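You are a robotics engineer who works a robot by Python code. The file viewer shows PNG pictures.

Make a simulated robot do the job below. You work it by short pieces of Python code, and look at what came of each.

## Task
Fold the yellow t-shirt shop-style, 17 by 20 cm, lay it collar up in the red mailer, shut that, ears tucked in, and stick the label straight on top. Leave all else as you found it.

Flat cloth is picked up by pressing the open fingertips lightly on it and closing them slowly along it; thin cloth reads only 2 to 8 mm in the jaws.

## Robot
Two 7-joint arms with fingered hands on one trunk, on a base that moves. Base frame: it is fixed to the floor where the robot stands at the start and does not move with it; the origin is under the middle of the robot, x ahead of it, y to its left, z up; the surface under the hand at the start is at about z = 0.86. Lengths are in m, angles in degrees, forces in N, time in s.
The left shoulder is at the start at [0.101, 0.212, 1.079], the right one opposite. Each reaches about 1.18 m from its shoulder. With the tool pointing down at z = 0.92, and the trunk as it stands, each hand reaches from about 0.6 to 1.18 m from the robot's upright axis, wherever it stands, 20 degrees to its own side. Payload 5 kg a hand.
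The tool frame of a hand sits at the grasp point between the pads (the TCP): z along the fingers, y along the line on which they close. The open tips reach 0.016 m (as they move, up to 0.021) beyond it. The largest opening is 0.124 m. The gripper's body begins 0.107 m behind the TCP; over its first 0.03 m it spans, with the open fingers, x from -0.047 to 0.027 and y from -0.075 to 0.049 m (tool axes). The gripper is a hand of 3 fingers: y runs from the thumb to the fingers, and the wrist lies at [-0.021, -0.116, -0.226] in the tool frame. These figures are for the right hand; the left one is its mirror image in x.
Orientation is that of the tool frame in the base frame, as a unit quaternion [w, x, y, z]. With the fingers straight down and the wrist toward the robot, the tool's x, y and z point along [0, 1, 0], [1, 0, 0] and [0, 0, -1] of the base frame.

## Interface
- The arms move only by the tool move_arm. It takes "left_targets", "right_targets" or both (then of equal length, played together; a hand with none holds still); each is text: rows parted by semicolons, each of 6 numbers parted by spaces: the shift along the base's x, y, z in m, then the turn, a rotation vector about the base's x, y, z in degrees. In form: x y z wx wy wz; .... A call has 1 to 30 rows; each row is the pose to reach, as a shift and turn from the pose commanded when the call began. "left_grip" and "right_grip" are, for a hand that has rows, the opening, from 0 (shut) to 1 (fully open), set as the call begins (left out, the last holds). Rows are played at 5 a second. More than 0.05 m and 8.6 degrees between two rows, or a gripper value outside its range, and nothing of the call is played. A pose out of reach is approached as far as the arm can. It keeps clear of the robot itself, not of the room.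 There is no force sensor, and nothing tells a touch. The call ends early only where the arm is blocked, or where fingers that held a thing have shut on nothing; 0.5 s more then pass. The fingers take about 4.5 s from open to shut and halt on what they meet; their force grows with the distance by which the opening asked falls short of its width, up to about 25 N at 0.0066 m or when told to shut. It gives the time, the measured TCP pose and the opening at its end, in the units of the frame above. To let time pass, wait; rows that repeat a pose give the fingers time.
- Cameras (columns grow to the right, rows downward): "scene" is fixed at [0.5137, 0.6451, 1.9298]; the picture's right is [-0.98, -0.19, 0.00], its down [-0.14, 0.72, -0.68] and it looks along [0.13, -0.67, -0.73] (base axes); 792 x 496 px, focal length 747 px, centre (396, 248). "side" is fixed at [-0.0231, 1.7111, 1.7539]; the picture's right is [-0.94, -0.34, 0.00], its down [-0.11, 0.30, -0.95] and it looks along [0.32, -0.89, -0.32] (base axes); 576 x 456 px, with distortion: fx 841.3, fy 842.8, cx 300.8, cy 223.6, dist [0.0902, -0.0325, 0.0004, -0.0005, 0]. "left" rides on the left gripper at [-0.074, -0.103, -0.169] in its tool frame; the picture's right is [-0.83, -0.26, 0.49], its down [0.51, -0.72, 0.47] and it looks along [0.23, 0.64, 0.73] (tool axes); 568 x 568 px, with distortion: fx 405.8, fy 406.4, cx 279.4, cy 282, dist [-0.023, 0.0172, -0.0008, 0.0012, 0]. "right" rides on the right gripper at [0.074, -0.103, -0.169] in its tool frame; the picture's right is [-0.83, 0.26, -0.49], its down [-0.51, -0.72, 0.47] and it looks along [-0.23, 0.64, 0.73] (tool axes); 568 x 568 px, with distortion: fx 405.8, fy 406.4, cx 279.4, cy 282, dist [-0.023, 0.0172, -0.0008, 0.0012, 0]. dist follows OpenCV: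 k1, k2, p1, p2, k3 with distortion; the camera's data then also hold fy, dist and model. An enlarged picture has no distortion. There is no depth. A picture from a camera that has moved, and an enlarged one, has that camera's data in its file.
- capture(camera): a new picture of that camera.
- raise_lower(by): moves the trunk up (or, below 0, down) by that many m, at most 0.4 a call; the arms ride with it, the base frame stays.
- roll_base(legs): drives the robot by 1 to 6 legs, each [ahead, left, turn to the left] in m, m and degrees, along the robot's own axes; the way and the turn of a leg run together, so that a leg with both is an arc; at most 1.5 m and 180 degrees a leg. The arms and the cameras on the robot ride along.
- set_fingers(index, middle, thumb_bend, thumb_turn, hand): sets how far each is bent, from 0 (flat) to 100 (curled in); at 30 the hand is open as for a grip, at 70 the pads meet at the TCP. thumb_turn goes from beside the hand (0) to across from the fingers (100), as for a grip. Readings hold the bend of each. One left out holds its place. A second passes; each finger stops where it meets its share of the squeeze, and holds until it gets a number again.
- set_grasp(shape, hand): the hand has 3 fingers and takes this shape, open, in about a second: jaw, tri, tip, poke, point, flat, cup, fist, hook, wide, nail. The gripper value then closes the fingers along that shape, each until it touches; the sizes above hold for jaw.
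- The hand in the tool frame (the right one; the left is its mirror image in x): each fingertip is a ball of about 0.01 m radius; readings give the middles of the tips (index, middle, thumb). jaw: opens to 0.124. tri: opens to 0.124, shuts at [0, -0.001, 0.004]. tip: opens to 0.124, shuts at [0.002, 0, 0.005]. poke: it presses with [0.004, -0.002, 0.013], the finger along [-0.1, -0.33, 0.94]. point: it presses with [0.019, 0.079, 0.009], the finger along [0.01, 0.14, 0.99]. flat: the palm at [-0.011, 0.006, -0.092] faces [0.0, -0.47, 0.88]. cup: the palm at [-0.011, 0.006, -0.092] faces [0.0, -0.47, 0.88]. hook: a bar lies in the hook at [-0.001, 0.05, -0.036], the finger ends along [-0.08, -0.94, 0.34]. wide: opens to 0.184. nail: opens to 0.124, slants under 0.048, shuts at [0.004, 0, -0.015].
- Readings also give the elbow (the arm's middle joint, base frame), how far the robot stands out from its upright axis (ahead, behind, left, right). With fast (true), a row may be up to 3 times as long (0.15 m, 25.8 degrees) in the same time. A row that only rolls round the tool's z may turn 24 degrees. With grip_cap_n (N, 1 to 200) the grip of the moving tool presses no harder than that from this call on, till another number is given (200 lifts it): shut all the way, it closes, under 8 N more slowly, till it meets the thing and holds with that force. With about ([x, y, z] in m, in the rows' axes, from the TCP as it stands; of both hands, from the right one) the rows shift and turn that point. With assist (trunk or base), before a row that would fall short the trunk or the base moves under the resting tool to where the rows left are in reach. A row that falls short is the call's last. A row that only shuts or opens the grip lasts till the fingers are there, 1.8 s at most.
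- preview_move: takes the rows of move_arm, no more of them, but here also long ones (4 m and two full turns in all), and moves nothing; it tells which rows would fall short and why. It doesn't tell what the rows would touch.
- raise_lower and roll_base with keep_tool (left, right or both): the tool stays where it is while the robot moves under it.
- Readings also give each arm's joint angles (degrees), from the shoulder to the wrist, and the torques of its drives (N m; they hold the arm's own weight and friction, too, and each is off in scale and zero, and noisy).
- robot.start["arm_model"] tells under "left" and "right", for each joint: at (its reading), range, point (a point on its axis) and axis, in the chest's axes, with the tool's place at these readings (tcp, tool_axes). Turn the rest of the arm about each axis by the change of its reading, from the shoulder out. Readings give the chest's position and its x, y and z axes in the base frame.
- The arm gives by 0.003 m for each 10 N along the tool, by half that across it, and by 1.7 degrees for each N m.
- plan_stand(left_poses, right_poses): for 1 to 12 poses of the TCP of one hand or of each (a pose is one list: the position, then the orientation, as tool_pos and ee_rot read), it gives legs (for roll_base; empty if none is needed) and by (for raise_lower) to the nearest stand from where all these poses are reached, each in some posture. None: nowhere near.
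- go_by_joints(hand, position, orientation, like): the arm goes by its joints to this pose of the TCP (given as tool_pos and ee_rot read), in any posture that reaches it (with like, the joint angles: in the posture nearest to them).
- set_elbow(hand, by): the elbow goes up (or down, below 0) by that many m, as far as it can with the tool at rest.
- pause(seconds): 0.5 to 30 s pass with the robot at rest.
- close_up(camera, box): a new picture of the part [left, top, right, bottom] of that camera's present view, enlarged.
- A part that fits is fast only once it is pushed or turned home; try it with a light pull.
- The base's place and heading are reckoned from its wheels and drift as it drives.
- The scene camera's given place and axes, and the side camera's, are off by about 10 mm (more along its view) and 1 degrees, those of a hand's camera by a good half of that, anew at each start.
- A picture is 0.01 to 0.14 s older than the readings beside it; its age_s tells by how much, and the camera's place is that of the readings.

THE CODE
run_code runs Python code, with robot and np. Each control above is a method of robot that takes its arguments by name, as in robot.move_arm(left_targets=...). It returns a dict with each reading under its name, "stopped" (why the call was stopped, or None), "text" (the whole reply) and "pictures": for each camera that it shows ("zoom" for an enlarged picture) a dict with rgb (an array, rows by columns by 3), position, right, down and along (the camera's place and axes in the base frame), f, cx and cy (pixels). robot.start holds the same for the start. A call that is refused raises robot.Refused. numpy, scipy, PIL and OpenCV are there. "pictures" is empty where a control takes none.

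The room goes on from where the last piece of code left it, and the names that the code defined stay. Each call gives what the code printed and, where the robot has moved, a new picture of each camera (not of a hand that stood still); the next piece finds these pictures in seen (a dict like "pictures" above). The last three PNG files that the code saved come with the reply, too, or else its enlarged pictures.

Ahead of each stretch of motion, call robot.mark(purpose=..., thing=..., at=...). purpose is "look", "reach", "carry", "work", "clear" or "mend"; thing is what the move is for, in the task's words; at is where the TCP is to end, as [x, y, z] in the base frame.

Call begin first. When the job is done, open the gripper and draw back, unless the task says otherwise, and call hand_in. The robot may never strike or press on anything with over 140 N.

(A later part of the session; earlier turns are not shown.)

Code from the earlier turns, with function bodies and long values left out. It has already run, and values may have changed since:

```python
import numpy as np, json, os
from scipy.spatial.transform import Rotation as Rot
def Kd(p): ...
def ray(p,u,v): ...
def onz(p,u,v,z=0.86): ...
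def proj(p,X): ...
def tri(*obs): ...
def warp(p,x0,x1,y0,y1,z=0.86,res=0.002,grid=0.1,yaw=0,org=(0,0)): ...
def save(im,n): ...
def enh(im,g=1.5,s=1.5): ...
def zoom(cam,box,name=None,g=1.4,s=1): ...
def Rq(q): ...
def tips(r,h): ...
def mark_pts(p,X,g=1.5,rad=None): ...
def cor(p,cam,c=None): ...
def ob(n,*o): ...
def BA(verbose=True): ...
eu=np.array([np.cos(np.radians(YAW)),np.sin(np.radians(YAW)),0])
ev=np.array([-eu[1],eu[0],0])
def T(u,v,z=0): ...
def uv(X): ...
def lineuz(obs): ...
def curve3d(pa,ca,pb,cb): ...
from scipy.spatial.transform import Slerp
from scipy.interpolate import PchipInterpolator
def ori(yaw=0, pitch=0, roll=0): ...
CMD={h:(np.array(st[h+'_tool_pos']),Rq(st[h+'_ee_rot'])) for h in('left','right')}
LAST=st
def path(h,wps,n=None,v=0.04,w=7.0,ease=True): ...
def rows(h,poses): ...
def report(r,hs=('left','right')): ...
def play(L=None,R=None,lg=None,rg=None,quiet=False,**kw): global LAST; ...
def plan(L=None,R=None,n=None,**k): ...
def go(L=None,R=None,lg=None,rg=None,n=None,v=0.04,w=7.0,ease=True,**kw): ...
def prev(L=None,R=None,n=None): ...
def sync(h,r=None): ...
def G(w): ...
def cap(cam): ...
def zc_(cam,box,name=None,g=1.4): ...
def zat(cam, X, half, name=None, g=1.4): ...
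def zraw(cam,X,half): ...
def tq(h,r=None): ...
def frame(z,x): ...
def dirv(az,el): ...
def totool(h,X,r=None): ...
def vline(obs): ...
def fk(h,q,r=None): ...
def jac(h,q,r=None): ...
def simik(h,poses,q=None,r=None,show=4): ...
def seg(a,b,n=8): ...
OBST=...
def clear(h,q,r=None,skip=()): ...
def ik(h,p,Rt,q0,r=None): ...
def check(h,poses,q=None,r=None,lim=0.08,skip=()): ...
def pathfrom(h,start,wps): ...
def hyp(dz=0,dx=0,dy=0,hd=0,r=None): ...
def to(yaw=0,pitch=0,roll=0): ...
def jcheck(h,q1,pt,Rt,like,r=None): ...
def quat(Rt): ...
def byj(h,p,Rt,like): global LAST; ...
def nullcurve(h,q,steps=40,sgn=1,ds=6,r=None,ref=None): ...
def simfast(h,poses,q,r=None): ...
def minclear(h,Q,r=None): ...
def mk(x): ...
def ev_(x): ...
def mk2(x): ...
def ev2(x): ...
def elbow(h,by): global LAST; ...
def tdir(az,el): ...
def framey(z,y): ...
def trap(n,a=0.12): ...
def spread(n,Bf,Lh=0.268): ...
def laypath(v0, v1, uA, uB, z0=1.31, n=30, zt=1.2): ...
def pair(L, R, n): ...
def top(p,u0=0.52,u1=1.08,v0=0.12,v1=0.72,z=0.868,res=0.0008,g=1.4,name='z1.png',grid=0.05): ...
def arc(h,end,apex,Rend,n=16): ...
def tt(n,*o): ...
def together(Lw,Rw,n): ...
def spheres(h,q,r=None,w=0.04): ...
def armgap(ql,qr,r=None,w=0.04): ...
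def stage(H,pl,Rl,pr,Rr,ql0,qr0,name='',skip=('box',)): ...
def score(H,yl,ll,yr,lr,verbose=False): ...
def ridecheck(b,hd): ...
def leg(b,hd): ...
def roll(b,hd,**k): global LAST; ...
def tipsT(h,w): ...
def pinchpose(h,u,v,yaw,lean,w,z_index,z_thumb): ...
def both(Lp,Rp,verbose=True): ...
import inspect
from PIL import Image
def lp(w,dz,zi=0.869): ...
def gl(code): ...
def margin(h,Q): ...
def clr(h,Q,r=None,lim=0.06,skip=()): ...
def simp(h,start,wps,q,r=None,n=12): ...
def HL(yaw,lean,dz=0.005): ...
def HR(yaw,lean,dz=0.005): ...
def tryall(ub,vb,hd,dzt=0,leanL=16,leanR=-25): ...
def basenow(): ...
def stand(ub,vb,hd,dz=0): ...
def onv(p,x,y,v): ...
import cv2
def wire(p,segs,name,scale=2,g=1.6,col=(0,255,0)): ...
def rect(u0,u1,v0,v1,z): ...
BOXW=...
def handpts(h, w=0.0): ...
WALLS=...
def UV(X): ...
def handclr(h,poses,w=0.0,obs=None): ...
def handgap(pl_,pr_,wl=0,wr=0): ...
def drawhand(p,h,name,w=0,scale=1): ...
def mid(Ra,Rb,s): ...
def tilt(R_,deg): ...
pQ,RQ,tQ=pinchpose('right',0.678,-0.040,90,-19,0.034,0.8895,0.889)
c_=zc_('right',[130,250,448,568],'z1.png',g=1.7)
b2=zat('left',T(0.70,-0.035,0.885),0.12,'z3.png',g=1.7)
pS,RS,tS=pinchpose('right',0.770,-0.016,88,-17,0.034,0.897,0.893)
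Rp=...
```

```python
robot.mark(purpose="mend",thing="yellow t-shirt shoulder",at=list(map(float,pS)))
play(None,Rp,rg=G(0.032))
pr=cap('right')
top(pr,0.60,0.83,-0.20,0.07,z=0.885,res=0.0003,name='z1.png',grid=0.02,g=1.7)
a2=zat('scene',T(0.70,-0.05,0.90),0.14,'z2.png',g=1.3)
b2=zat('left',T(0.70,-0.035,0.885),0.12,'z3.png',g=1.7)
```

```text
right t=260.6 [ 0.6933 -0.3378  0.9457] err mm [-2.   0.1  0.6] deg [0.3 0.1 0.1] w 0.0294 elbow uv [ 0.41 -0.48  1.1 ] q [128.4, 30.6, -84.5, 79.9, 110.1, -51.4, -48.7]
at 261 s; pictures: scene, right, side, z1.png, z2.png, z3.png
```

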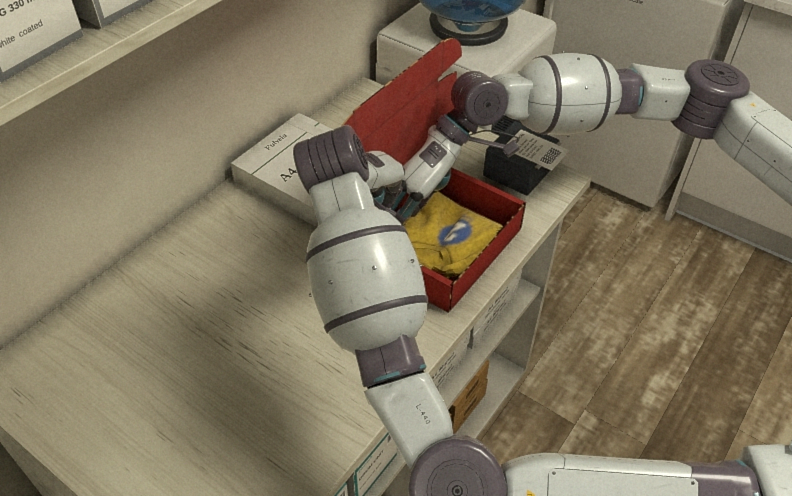

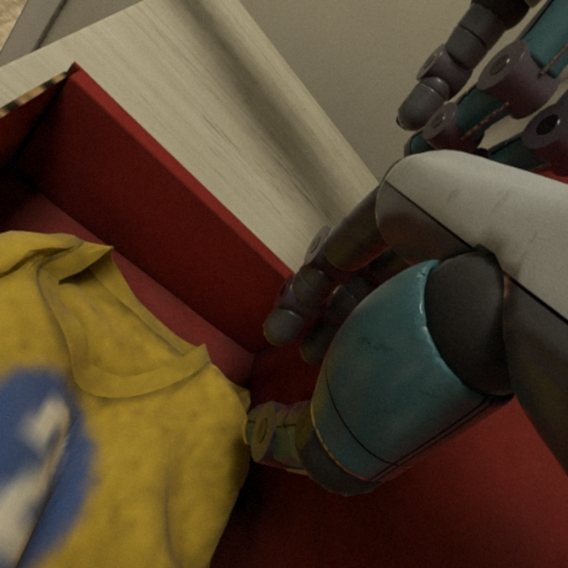

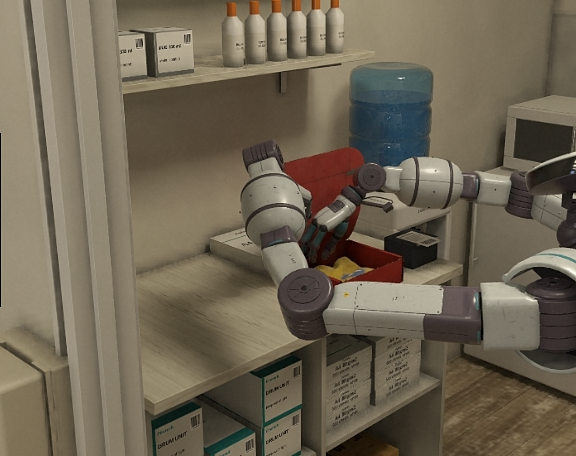

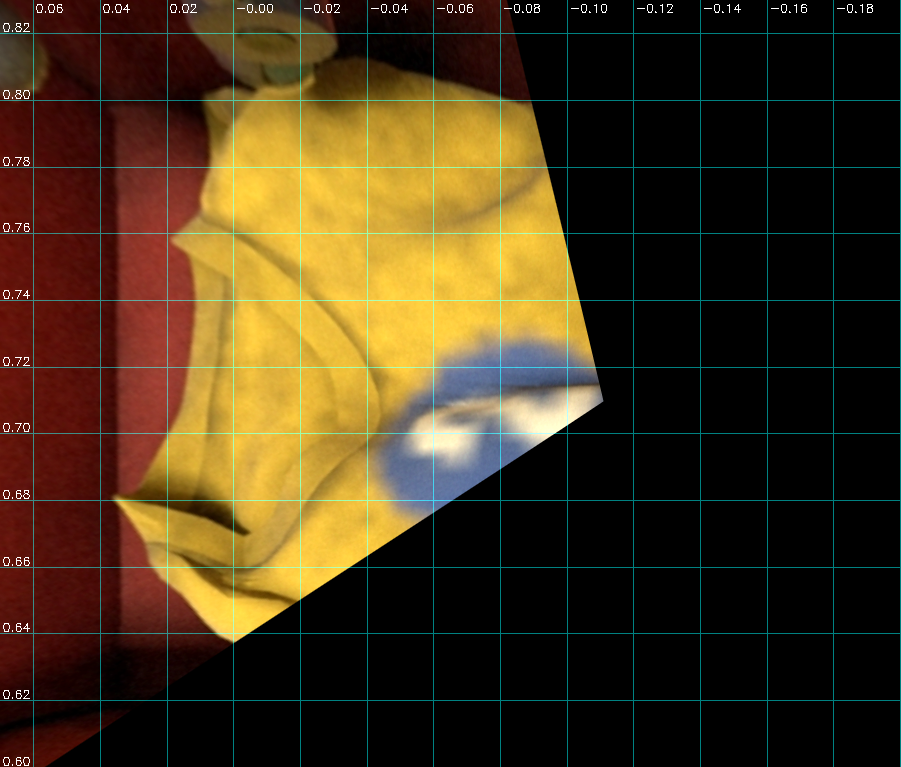

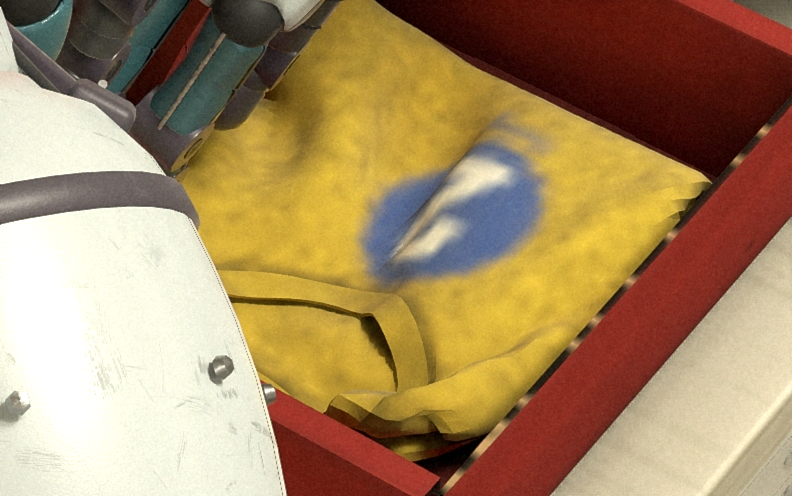

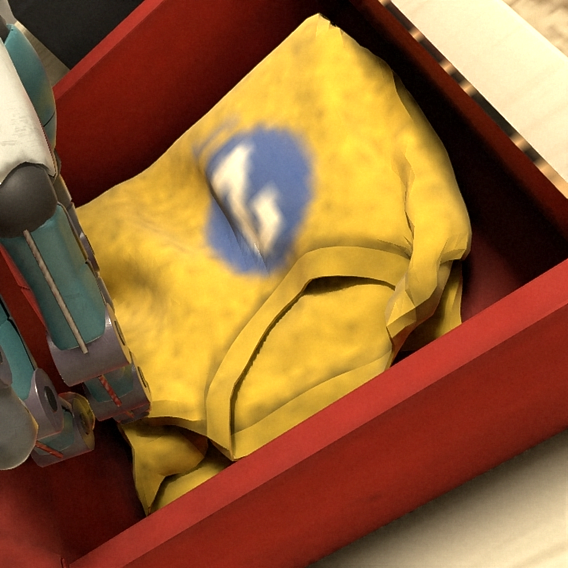

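```python
top(b2,0.60,0.83,-0.20,0.07,z=0.885,res=0.0003,name='z1.png',grid=0.02,g=1.7)
top(a2,0.60,0.83,-0.20,0.07,z=0.882,res=0.0003,name='z2.png',grid=0.02,g=1.2)
tt('far collar tip',(b2,232,459),(pr,205,345))
tt('far collar seam',(b2,208,430),(pr,209,363))
tt('near collar tip',(b2,388,326),(pr,113,248),(a2,335,397))
tt('V inner',(b2,306,281),(a2,372,316))
for z in (0.88,0.89,0.90): print(z,'L',[np.round(uv(onz(b2,x,y,z)),3) for x,y in[(180,420),(150,417),(120,428)]],'R',[np.round(uv(onz(pr,x,y,z)),3) for x,y in[(228,381),(245,405)]])
b3=zat('left',T(0.77,-0.015,0.89),0.05,'z3.png',g=1.8)
```

```text
far collar tip [0.7569 0.0201 0.8816] [0.0034, 0.0034]
far collar seam [0.7596 0.0058 0.8879] [0.0036, 0.0036]
near collar tip [0.6765 0.0208 0.901 ] [0.0042, 0.0025, 0.002]
V inner [ 0.6887 -0.0163  0.9024] [0.0002, 0.0002]
0.88 L [array([ 0.769, -0.01 ,  0.88 ]), array([ 0.783, -0.021,  0.88 ]), array([ 0.799, -0.025,  0.88 ])] R [array([0.786, 0.01 , 0.88 ]), array([0.804, 0.002, 0.88 ])]
0.89 L [array([ 0.765, -0.003,  0.89 ]), array([ 0.778, -0.014,  0.89 ]), array([ 0.794, -0.018,  0.89 ])] R [array([0.779, 0.002, 0.89 ]), array([ 0.796, -0.005,  0.89 ])]
0.9 L [array([0.761, 0.004, 0.9  ]), array([ 0.773, -0.006,  0.9  ]), array([ 0.789, -0.01 ,  0.9  ])] R [array([ 0.772, -0.005,  0.9  ]), array([ 0.788, -0.012,  0.9  ])]
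at 261 s; pictures: z1.png, z2.png, z3.png
```

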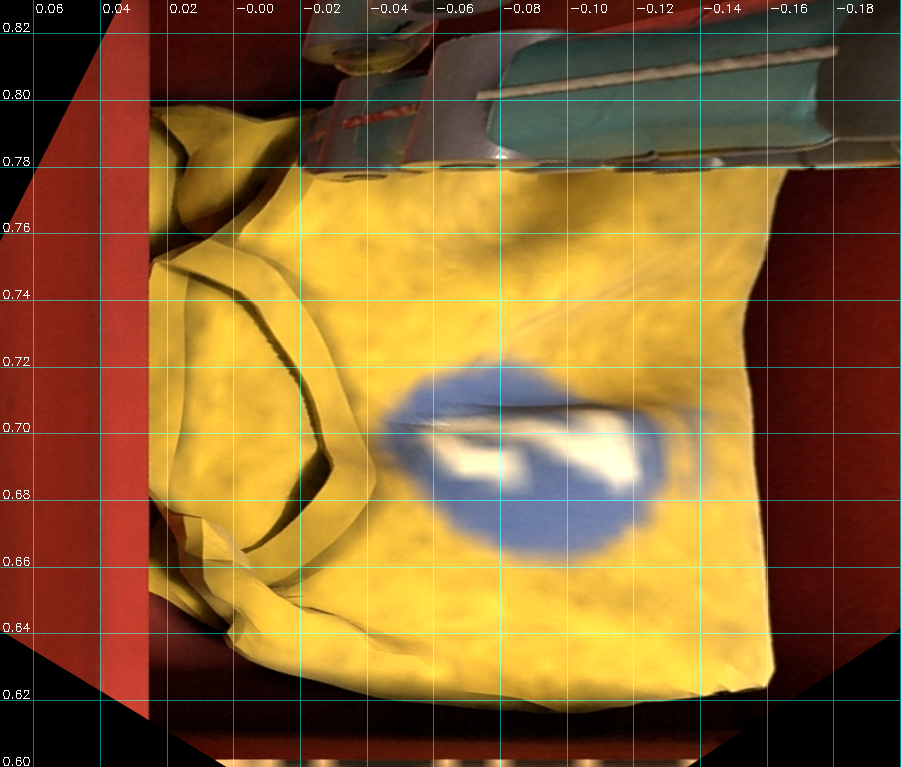

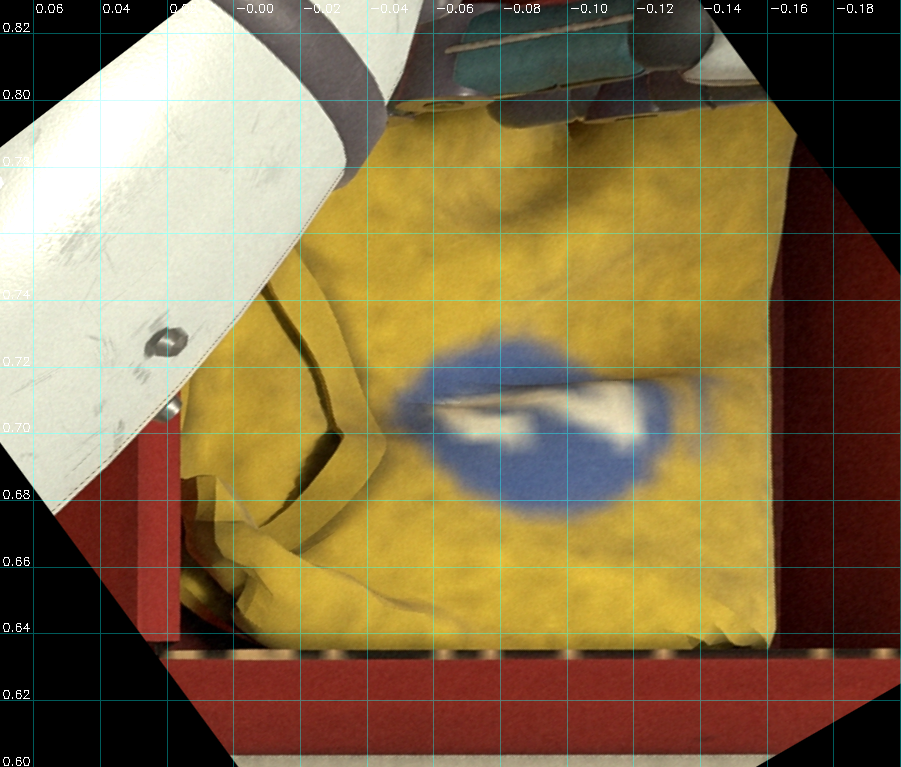

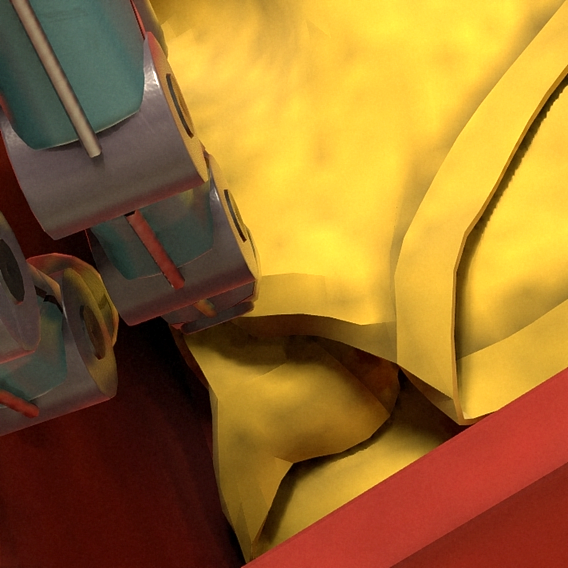

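```python
def front(p,u,v0,v1,z0,z1,res=0.0005,g=1.5,name='z1.png',grid=0.02):
    vs=np.arange(v1,v0,-res); zs=np.arange(z1,z0,-res)
    V,Z=np.meshgrid(vs,zs)
    X=u*eu[None,None]+V[...,None]*ev+Z[...,None]*np.array([0,0,1.])
    d=X-p['position']; zc=d@p['along']; x=(d@p['right'])/zc; y=(d@p['down'])/zc
    if p.get('dist') is not None and np.any(p.get('dist')):
        k1,k2,p1,p2,k3=p['dist']; r2=x*x+y*y; f_=1+k1*r2+k2*r2**2+k3*r2**3
        x,y=x*f_+2*p1*x*y+p2*(r2+2*x*x),y*f_+p1*(r2+2*y*y)+2*p2*x*y
    mx=(x*p['f']+p['cx']).astype(np.float32); my=(y*p.get('fy',p['f'])+p['cy']).astype(np.float32); mx[zc<0.02]=-10
    im=cv2.remap((255*(p['rgb']/255.)**(1/g)).astype(np.uint8),mx,my,cv2.INTER_CUBIC)
    for v in np.arange(np.ceil(v0/grid)*grid,v1,grid):
        c=int((v1-v)/res); im[:,c:c+1]=(0.6*im[:,c:c+1]+0.4*np.array([0,255,255])).astype(np.uint8); cv2.putText(im,'%.2f'%v,(c+1,10),0,0.32,(255,255,255),1)
    for z in np.arange(np.ceil(z0/grid)*grid,z1,grid):
        r=int((z1-z)/res); im[r:r+1]=(0.6*im[r:r+1]+0.4*np.array([0,255,255])).astype(np.uint8); cv2.putText(im,'%.2f'%z,(1,r-2),0,0.32,(255,255,255),1)
    Image.fromarray(im).save(name)
p0s=robot.start['pictures']['scene']
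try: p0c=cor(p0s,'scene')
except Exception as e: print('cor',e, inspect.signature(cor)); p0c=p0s
front(p0c,0.815,-0.30,0.16,0.90,1.25,name='z1.png')
a=zat('scene',T(0.85,-0.45,1.0),0.25,'z2.png'); b_=zat('side',T(0.85,-0.45,1.0),0.3,'z3.png')
```

```text
at 261 s; pictures: z1.png, z2.png, z3.png
```

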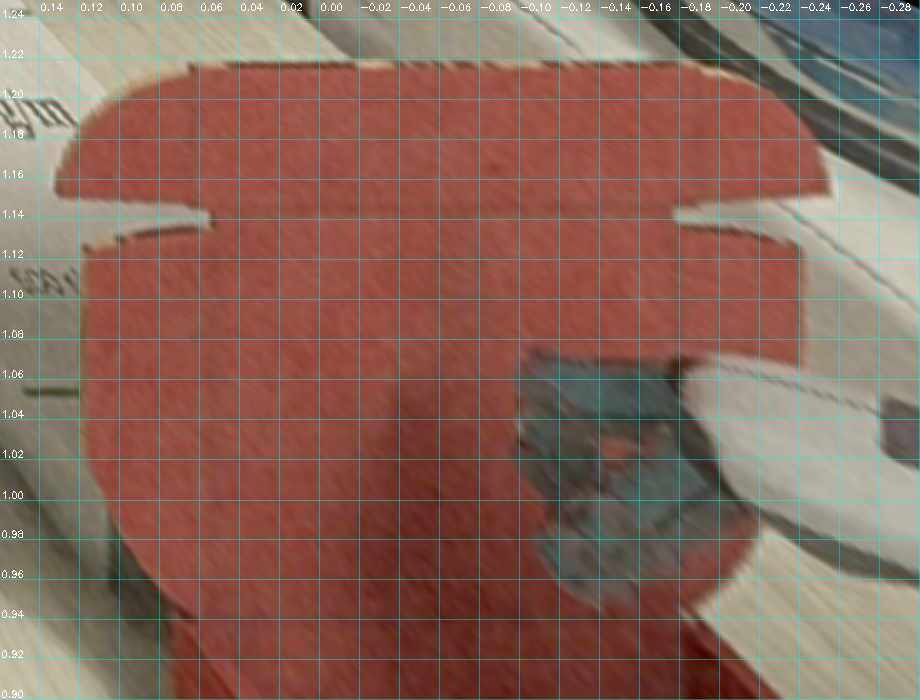

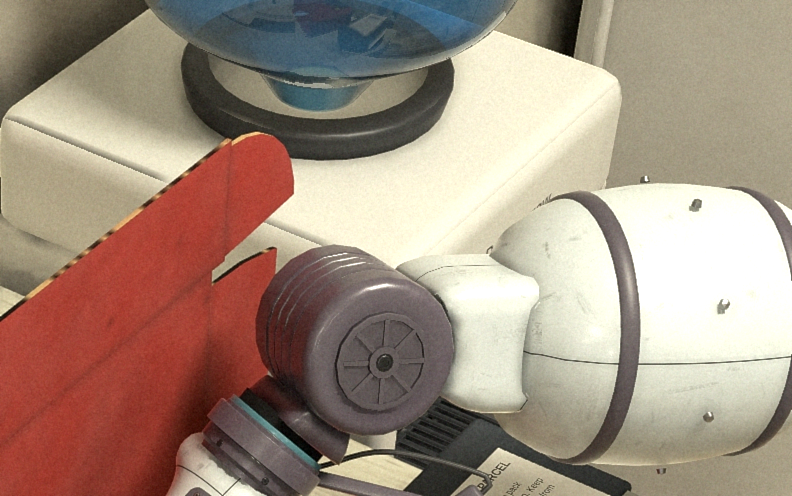

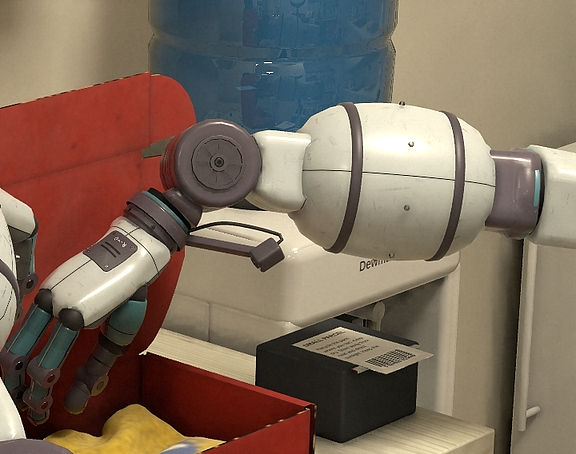

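```python
VC=-0.0635; HU,HZ=0.815,0.938; LL=0.207; WC=0.1148; EC=0.1265
def lidframe(beta):
    b=np.radians(beta); return np.array([-np.sin(b),0,np.cos(b)]),np.array([np.cos(b),0,np.sin(b)])   # a (along), n (outer normal) in u,v,z
def wingw(s): return np.interp(s,[0.003,0.012,0.022,0.042,0.062,0.08,0.10,0.186,0.197],[0,0.018,0.030,0.046,0.055,0.062,0.064,0.064,0.0])
def earw(t): return np.interp(t,[0.009,0.012,0.03,0.045,0.058,0.066,0.071],[0,0.067,0.062,0.053,0.038,0.022,0.0])
def lidpts(beta,phi=0,psi=0,eps=0,step=0.008):
    a,n=lidframe(beta); O=np.array([HU,VC,HZ]); V=np.array([0,1.,0]); out={}
    out['lid']=np.array([O+a*s+V*w for s in np.arange(0,LL+1e-6,step) for w in np.linspace(-WC,WC,30)])
    f=np.radians(phi); e=np.radians(eps)
    out['wing']=np.array([O+a*s+sg*V*(WC+r*np.cos(f))-n*r*np.sin(f) for sg in(1,-1) for s in np.arange(0.004,0.19,step) for r in np.linspace(0,wingw(s),9)])
    a2,n2=lidframe(beta+psi); O2=O+a*LL
    out['flap']=np.array([O2+a2*t+V*w for t in np.linspace(0,0.073,10) for w in np.linspace(-EC,EC,32)])
    out['ear']=np.array([O2+a2*t+sg*V*(EC+r*np.cos(e))-n2*r*np.sin(e) for sg in(1,-1) for t in np.linspace(0.012,0.07,9) for r in np.linspace(0,earw(t),9)])
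    return out
PARTS=['idx']*12+['mid']*12+['thumbtip']*4+['thumb']*12+['body']*8+['cam']*4
def lidclr(h,pose,w,lp_,lim=0.02):
    X,r=handpts(h,w); W=UV(pose[0]+pose[1].apply(X)); out={}
    for k,Pn in lp_.items():
        d=np.linalg.norm(W[:,None]-Pn[None],axis=2).min(1)-r
        for nm,dd in zip(PARTS,d):
            if dd<lim: out[nm+'/'+k]=min(out.get(nm+'/'+k,9),round(float(dd),3))
    return out
def TV(x): return x[0]*eu+x[1]*ev+x[2]*np.array([0,0,1.])
def sideR(sg,gam,pit,rol=0):
    g,p=np.radians([gam,pit]); i=np.array([0,-sg,0.]);U=np.array([1.,0,0]);Z=np.array([0,0,1.])
    z=np.cos(p)*(np.cos(g)*i+np.sin(g)*U)-np.sin(p)*Z; y=np.cos(g)*U-np.sin(g)*i
    R_=Rot.from_matrix(np.c_[TV(np.cross(y,z)),TV(y),TV(z)])
    return Rot.from_rotvec(TV(z)*np.radians(rol*sg))*R_
def bythumb(sg,u,d,z,R_,w):  # d: distance from the box's middle
    return (T(u,VC+sg*d,z)-R_.apply([0,-0.011-w/2,0.003]),R_)
WW=0.042
def keysA(sg):
    R1=sideR(sg,15,15)
    return [bythumb(sg,0.832,0.205,1.015,R1,WW),bythumb(sg,0.831,0.170,1.012,R1,WW),bythumb(sg,0.795,0.158,1.012,R1,WW),bythumb(sg,0.775,0.120,1.012,sideR(sg,5,15),WW),
            bythumb(sg,0.74,0.120,1.05,sideR(sg,-15,25),WW),bythumb(sg,0.665,0.120,1.005,sideR(sg,-12,30,-20),WW)]
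qL=np.array(LAST['left_joint angles']);qR=np.array(LAST['right_joint angles'])
print(np.round(sideR(1,15,15,-20).as_matrix(),2), np.round(UV(sideR(1,15,15,-20).as_matrix().T),2))
states=[(0,0),(0,0),(0,40),(0,92),(15,92),(55,92)]
for h,sg,q in(('left',1,qL),('right',-1,qR)):
    K=keysA(sg)
    pre_=[(T(0.75,VC+sg*0.21,1.05),mid(CMD[h][1],K[0][1],0.6))]
    if h=='right': pre_=[(T(0.74,-0.06,1.03),mid(CMD[h][1],K[0][1],0.15))]+pre_
    Q,e=simp(h,CMD[h],pre_+K,q,None,8)
    print(h,round(e,4),margin(h,Q),clr(h,Q,skip=('lid','lid2','box')))
    for i,k in enumerate(K):
        qq=Q[(len(pre_)+i+1)*8-1]
        print('  ',np.round(qq),'elb',np.round(uv(fk(h,qq)[2][3]),2),lidclr(h,k,WW,lidpts(*states[i])))
```

```text
[[-0.3   0.94 -0.16]
 [ 0.3  -0.07 -0.95]
 [-0.91 -0.33 -0.26]] [[-0.39  0.15 -0.91]
 [ 0.88  0.33 -0.33]
 [ 0.25 -0.93 -0.26]]
left 0.0 (32, 'J6') {}
   [101.  48. -52.  83.  93. -29.  59.] elb [0.29 0.5  0.95] {}
   [102.  47. -54.  85.  87. -28.  66.] elb [0.3  0.49 0.95] {'thumbtip/wing': -0.007, 'thumb/wing': -0.004}
   [100.  50. -55.  92.  79. -26.  75.] elb [0.28 0.51 0.95] {'thumbtip/wing': -0.003, 'thumb/wing': -0.002}
   [100.  46. -53.  89.  96. -31.  56.] elb [0.3  0.49 0.94] {'idx/lid': 0.012, 'mid/lid': 0.014, 'idx/wing': 0.012, 'mid/wing': 0.014, 'thumbtip/wing': -0.004, 'thumb/wing': 0.012}
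   [106.  41. -49.  80. 112. -56.  33.] elb [0.34 0.46 0.97] {'idx/lid': 0.004, 'mid/lid': 0.001, 'idx/wing': 0.012, 'mid/wing': 0.003, 'thumbtip/wing': -0.002, 'thumb/wing': 0.015}
   [109.  52. -59.  99.  97. -55.  66.] elb [0.28 0.52 1.  ] {'idx/lid': -0.007, 'mid/lid': 0.015, 'thumbtip/lid': 0.02, 'idx/wing': -0.007, 'mid/wing': 0.001, 'thumbtip/wing': -0.004, 'thumb/wing': 0.01, 'thumb/ear': 0.008}
right 0.0 (23, 'J5') {'cooler': (-0.035, 'hand'), 'disp': (0.048, 'fore')}
   [127.  55. -93.  82. 138. -13.  32.] elb [ 0.28 -0.64  1.08] {}
   [130.  53. -99.  84. 136.  -9.  36.] elb [ 0.3  -0.63  1.09] {'thumbtip/wing': -0.007, 'thumb/wing': -0.004}
   [ 137.   56. -108.   92.  135.   -3.   41.] elb [ 0.28 -0.64  1.12] {'thumbtip/wing': -0.003, 'thumb/wing': -0.002}
   [125.  54. -91.  89. 138. -15.  31.] elb [ 0.29 -0.63  1.07] {'idx/lid': 0.012, 'mid/lid': 0.014, 'idx/wing': 0.012, 'mid/wing': 0.014, 'thumbtip/wing': -0.004, 'thumb/wing': 0.012}
   [126.  50. -83.  80. 141. -43.  18.] elb [ 0.32 -0.61  1.08] {'idx/lid': 0.004, 'mid/lid': 0.001, 'idx/wing': 0.012, 'mid/wing': 0.003, 'thumbtip/wing': -0.002, 'thumb/wing': 0.015}
   [ 141.   57. -103.   98.  122.  -37.   55.] elb [ 0.26 -0.65  1.14] {'idx/lid': -0.007, 'mid/lid': 0.015, 'thumbtip/lid': 0.02, 'idx/wing': -0.007, 'mid/wing': 0.001, 'thumbtip/wing': -0.004, 'thumb/wing': 0.01, 'thumb/ear': 0.008}
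at 261 s; pictures: none, as the robot has not moved
```

```python
a=zc_('scene',[360,0,580,138],'z1.png',g=1.0); b_=zc_('side',[330,130,480,250],'z2.png',g=1.0)
im=Image.fromarray(robot.start['pictures']['side']['rgb']).crop((330,130,480,250)).resize((750,600),Image.LANCZOS); im.save('z3.png')
```

```text
at 261 s; pictures: z1.png, z2.png, z3.png
```

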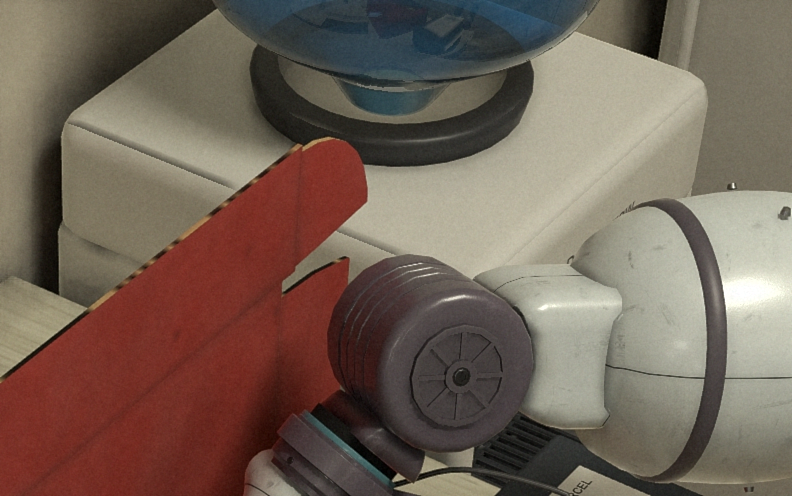

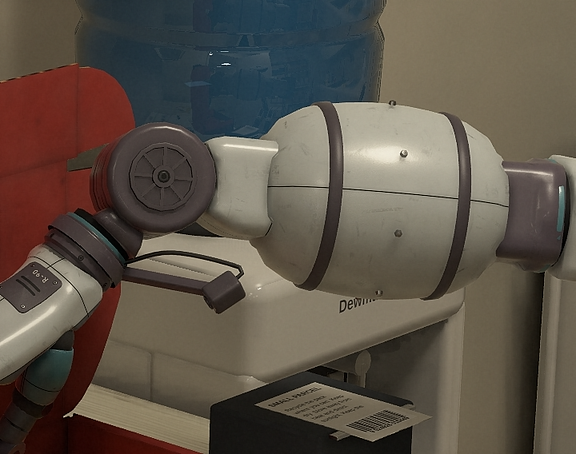

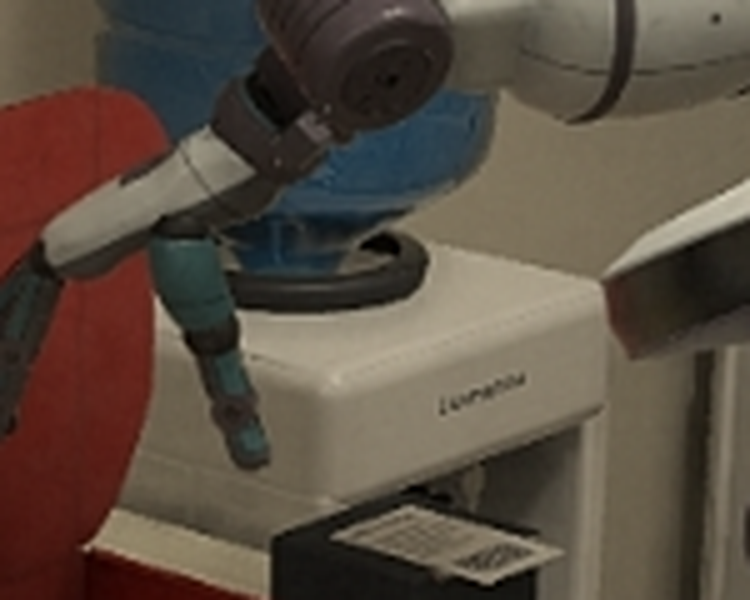

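```python
ps=cap('scene'); pd=cap('side')
tt('front-left top',(ps,488,80),(pd,330+328/5,130+378/5))
tt('front-right top',(ps,555,24),(pd,330+600/5,130+290/5))
tt('bottle neck',(ps,469,28),(pd,330+300/5,130+262/5))
for z in (1.0,1.02,1.04): print(z,np.round(uv(onz(a,70,122,z)),3),np.round(uv(onz(a,470,285,z)),3),np.round(uv(onz(a,700,80,z)),3))
```

```text
front-left top [ 0.8578 -0.4575  0.9719] [0.0036, 0.0036]
front-right top [ 0.8498 -0.7452  0.9744] [0.0011, 0.0011]
bottle neck [ 0.9865 -0.5822  0.9974] [0.0062, 0.0062]
1.0 [ 1.139 -0.425  1.   ] [ 0.836 -0.422  1.   ] [ 0.837 -0.712  1.   ]
1.02 [ 1.119 -0.399  1.02 ] [ 0.822 -0.396  1.02 ] [ 0.823 -0.679  1.02 ]
1.04 [ 1.099 -0.373  1.04 ] [ 0.809 -0.369  1.04 ] [ 0.809 -0.647  1.04 ]
at 261 s; pictures: none, as the robot has not moved
```

```python
OBST['cooler']=([0.84,-0.9,0],[1.2,-0.435,1.5])
OL=np.array([v[0] for v in OBST.values()]);OH=np.array([v[1] for v in OBST.values()])
KL,KR=keysA(1),keysA(-1)
print(np.round(uv(KL[0][0]),3),np.round(uv(KR[0][0]),3))
Lw=[(T(0.757,0.135,1.048),mid(CMD['left'][1],KL[0][1],0.15)),(T(0.765,0.185,1.05),mid(CMD['left'][1],KL[0][1],0.5)),(T(0.81,0.20,1.03),mid(CMD['left'][1],KL[0][1],0.88)),(KL[0][0]+ev*0.012,KL[0][1]),KL[0]]
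Rw=[(T(0.750,-0.05,1.01),mid(CMD['right'][1],KR[0][1],0.1)),(T(0.725,-0.21,1.05),mid(CMD['right'][1],KR[0][1],0.45)),(T(0.785,-0.315,1.04),mid(CMD['right'][1],KR[0][1],0.85)),(KR[0][0]-ev*0.012,KR[0][1]),KR[0]]
Lp,Rp=together(Lw,Rw,26)
LP0=lidpts(0)
def pathclr(h,poses,w,lp_,lim=0.025):
    out={}
    for P_ in poses:
        for k,v in lidclr(h,P_,w,lp_,lim).items(): out[k]=min(out.get(k,9),v)
    return out
def steps(h,poses):
    P_=[CMD[h]]+list(poses)
    return round(max(np.linalg.norm(b[0]-a[0]) for a,b in zip(P_,P_[1:])),3),round(max(np.degrees((b[1]*a[1].inv()).magnitude()) for a,b in zip(P_,P_[1:])),1)
print(pathclr('left',Lp,WW,LP0),pathclr('right',Rp,WW,LP0),steps('left',Lp),steps('right',Rp),min(handgap(a_,b_,WW,WW) for a_,b_ in zip(Lp,Rp)))
W2={k:v for k,v in WALLS.items() if k!='lid'}; W2['disp']=OBST['disp']; W2['a4']=OBST['a4']
print(handclr('left',Lp,WW,W2),handclr('right',Rp,WW,W2))
both(Lp,Rp)
```

```text
[0.862 0.153 1.016] [ 0.862 -0.28   1.016]
{'mid/wing': 0.005, 'body/ear': 0.024, 'mid/ear': 0.018, 'thumbtip/wing': 0.023} {'mid/lid': 0.015, 'mid/wing': 0.014, 'idx/wing': 0.022, 'thumbtip/wing': 0.023} (np.float64(0.019), np.float64(10.3)) (np.float64(0.045), np.float64(10.8)) 0.027
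{} {'back': 0.017, 'lw': 0.03}
left q [102.  49. -54.  83.  94. -28.  59.] err 0.000 margin 29 (J6) {'lid': (0.003, 'finger'), 'lid2': (0.013, 'finger')}
right q [127.  55. -93.  82. 137. -13.  33.] err 0.000 margin 25 (J5) {'lid': (0.007, 'tip'), 'box': (-0.008, 'tip'), 'cooler': (-0.006, 'hand'), 'lid2': (0.01, 'tip')}
gap (0.031, 'finger', 'finger') clear -0.006 every row is in reach
at 261 s; pictures: scene, side
```

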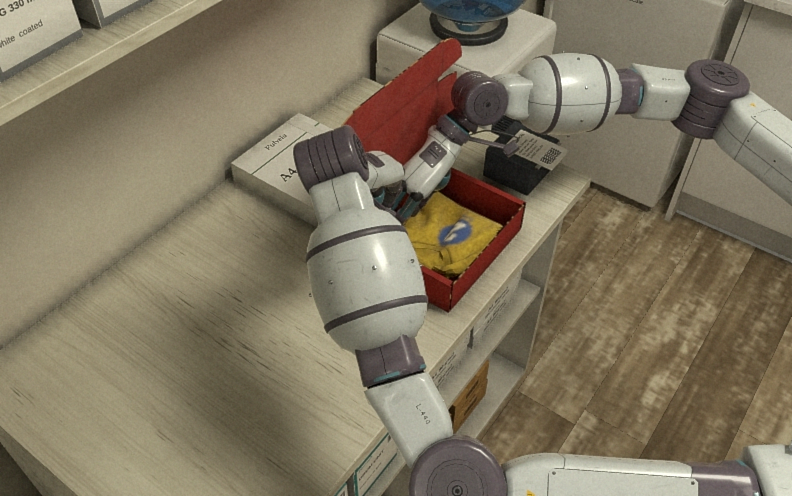

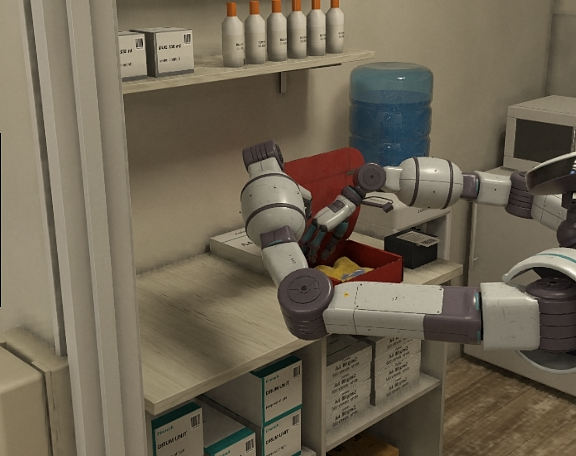

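```python
OBST['cooler']=([0.84,-0.9,0],[1.2,-0.435,0.99]);OBST['bot1']=([0.86,-0.66,1.0],[1.14,-0.52,1.5]);OBST['bot2']=([0.895,-0.7,1.0],[1.1,-0.485,1.5]);OBST['bot3']=([0.93,-0.73,1],[1.06,-0.455,1.5])
OL=np.array([v[0] for v in OBST.values()]);OH=np.array([v[1] for v in OBST.values()])
from scipy.interpolate import CubicSpline
def smooth(h,ts,pts,rots,n,start=None,a=0.15):
    # positions by a C1 curve through pts at the shares ts; rotations by slerp through rots (share,R); eased in time
    s0=start or CMD[h]
    P_=PchipInterpolator([0]+list(ts),np.array([s0[0]]+list(pts)))
    S_=Slerp([0]+[t for t,_ in rots],Rot.concatenate([s0[1]]+[r for _,r in rots]))
    t=np.linspace(0,1,400); vel=np.minimum(1,np.minimum(t,1-t)/a+0.05); c=np.cumsum(vel); c=(c-c[0])/(c[-1]-c[0])
    ss=np.interp(np.linspace(0,1,n+1)[1:],t,c)
    return [(P_(s),S_(min(s,rots[-1][0]))) for s in ss]
Lp=smooth('left',[0.2,0.5,0.78,1],[T(0.748,0.15,1.045),T(0.765,0.20,1.04),T(0.825,0.195,1.025),KL[0][0]],[(0.9,KL[0][1])],22)
Rp=smooth('right',[0.2,0.5,0.78,1],[T(0.748,-0.055,1.005),T(0.728,-0.215,1.045),T(0.795,-0.312,1.035),KR[0][0]],[(0.9,KR[0][1])],22)
print(pathclr('left',Lp,WW,LP0),pathclr('right',Rp,WW,LP0),steps('left',Lp),steps('right',Rp),min(handgap(a_,b_,WW,WW) for a_,b_ in zip(Lp,Rp)))
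print(handclr('left',Lp,WW,W2),handclr('right',Rp,WW,W2))
both(Lp,Rp)
```

```text
{'mid/wing': 0.014, 'thumbtip/wing': 0.023} {'mid/lid': 0.015, 'mid/wing': 0.014, 'idx/wing': 0.02, 'thumbtip/wing': 0.022} (np.float64(0.014), np.float64(7.3)) (np.float64(0.034), np.float64(7.2)) 0.03
{} {'back': 0.019, 'lw': 0.032}
left q [102.  49. -55.  83.  94. -28.  58.] err 0.000 margin 29 (J6) {'lid': (0.008, 'tip'), 'lid2': (0.021, 'finger')}
right q [126.  55. -92.  82. 135. -13.  34.] err 0.000 margin 26 (J5) {'lid': (0.005, 'tip'), 'box': (-0.007, 'tip'), 'cooler': (0.03, 'hand'), 'lid2': (0.011, 'tip')}
gap (0.035, 'finger', 'finger') clear 0.005 every row is in reach
at 261 s; pictures: scene, side
```

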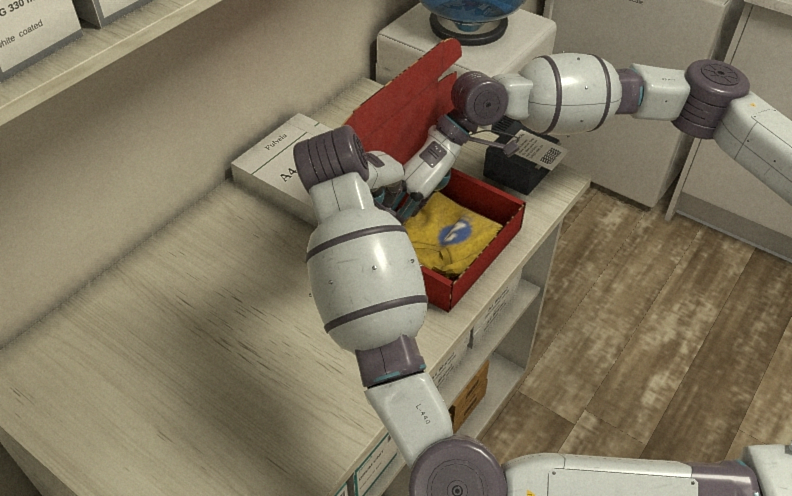

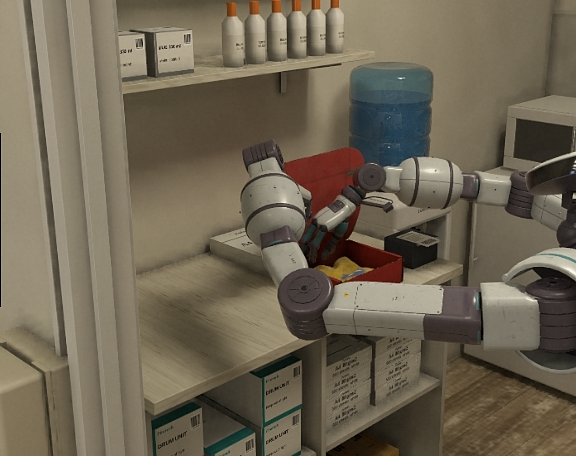

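```python
robot.mark(purpose="reach",thing="red mailer lid wings",at=list(map(float,KR[0][0])))
play(Lp,Rp,lg=G(WW),rg=G(WW))
pl=cap('left'); pr=cap('right')
def lidwire(beta,phi=0,psi=0,eps=0):
    a,n=lidframe(beta); O=np.array([HU,VC,HZ]); V=np.array([0,1.,0]); f=np.radians(phi); e=np.radians(eps); a2,n2=lidframe(beta+psi); O2=O+a*LL; S=[]
    for sg in(1,-1):
        ss=[0.003,0.022,0.042,0.062,0.10,0.186]
        pts=[O+a*s+sg*V*(WC+wingw(s)*np.cos(f))-n*wingw(s)*np.sin(f) for s in ss]+[O+a*0.197+sg*V*WC,O+sg*V*WC]
        S+=[(TV(p),TV(q)) for p,q in zip(pts,pts[1:])]
        tt_=[0.009,0.012,0.03,0.045,0.058,0.066,0.071]
        pts=[O2+a2*t+sg*V*(EC+earw(t)*np.cos(e))-n2*earw(t)*np.sin(e) for t in tt_]+[O2+a2*0.009+sg*V*EC]
        S+=[(TV(p),TV(q)) for p,q in zip(pts,pts[1:])]
    S+=[(TV(O2+V*WC),TV(O2-V*WC)),(TV(O2+a2*0.073+V*EC),TV(O2+a2*0.073-V*EC))]
    return S
wire(pl,lidwire(0)+BOXW,'z1.png'); wire(pr,lidwire(0)+BOXW,'z2.png')
a=zat('scene',T(0.72,-0.06,0.90),0.15,'z3.png',g=1.2)
for h in ('left','right'): print(h,[np.round(uv(t),4) for t in tips(LAST,h)],LAST[h+'_width'])
```

```text
left t=265.3 [ 0.8465 -0.2217  1.0156] err mm [-0.5 -0.1 -0.2] deg [ 0.2  0.1 -0. ] w 0.0413 elbow uv [0.29 0.5  0.96] q [102.7, 49.1, -55.2, 83.0, 94.2, -27.7, 59.0]
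right t=265.3 [ 0.6657 -0.6144  1.0154] err mm [-0.8 -0.1 -0.4] deg [ 0.   0.2 -0.1] w 0.0389 elbow uv [ 0.28 -0.64  1.07] q [125.7, 55.3, -91.6, 82.4, 133.5, -13.6, 36.0]
left [array([0.893 , 0.1534, 1.0224]), array([0.8908, 0.1596, 1.0006]), array([0.832 , 0.1405, 1.0139])] 0.0413
right [array([ 0.8936, -0.2814,  1.0217]), array([ 0.8919, -0.2873,  0.9988]), array([ 0.8313, -0.2679,  1.0145])] 0.0389
at 265 s; pictures: scene, right, left, side, z1.png, z2.png, z3.png
```

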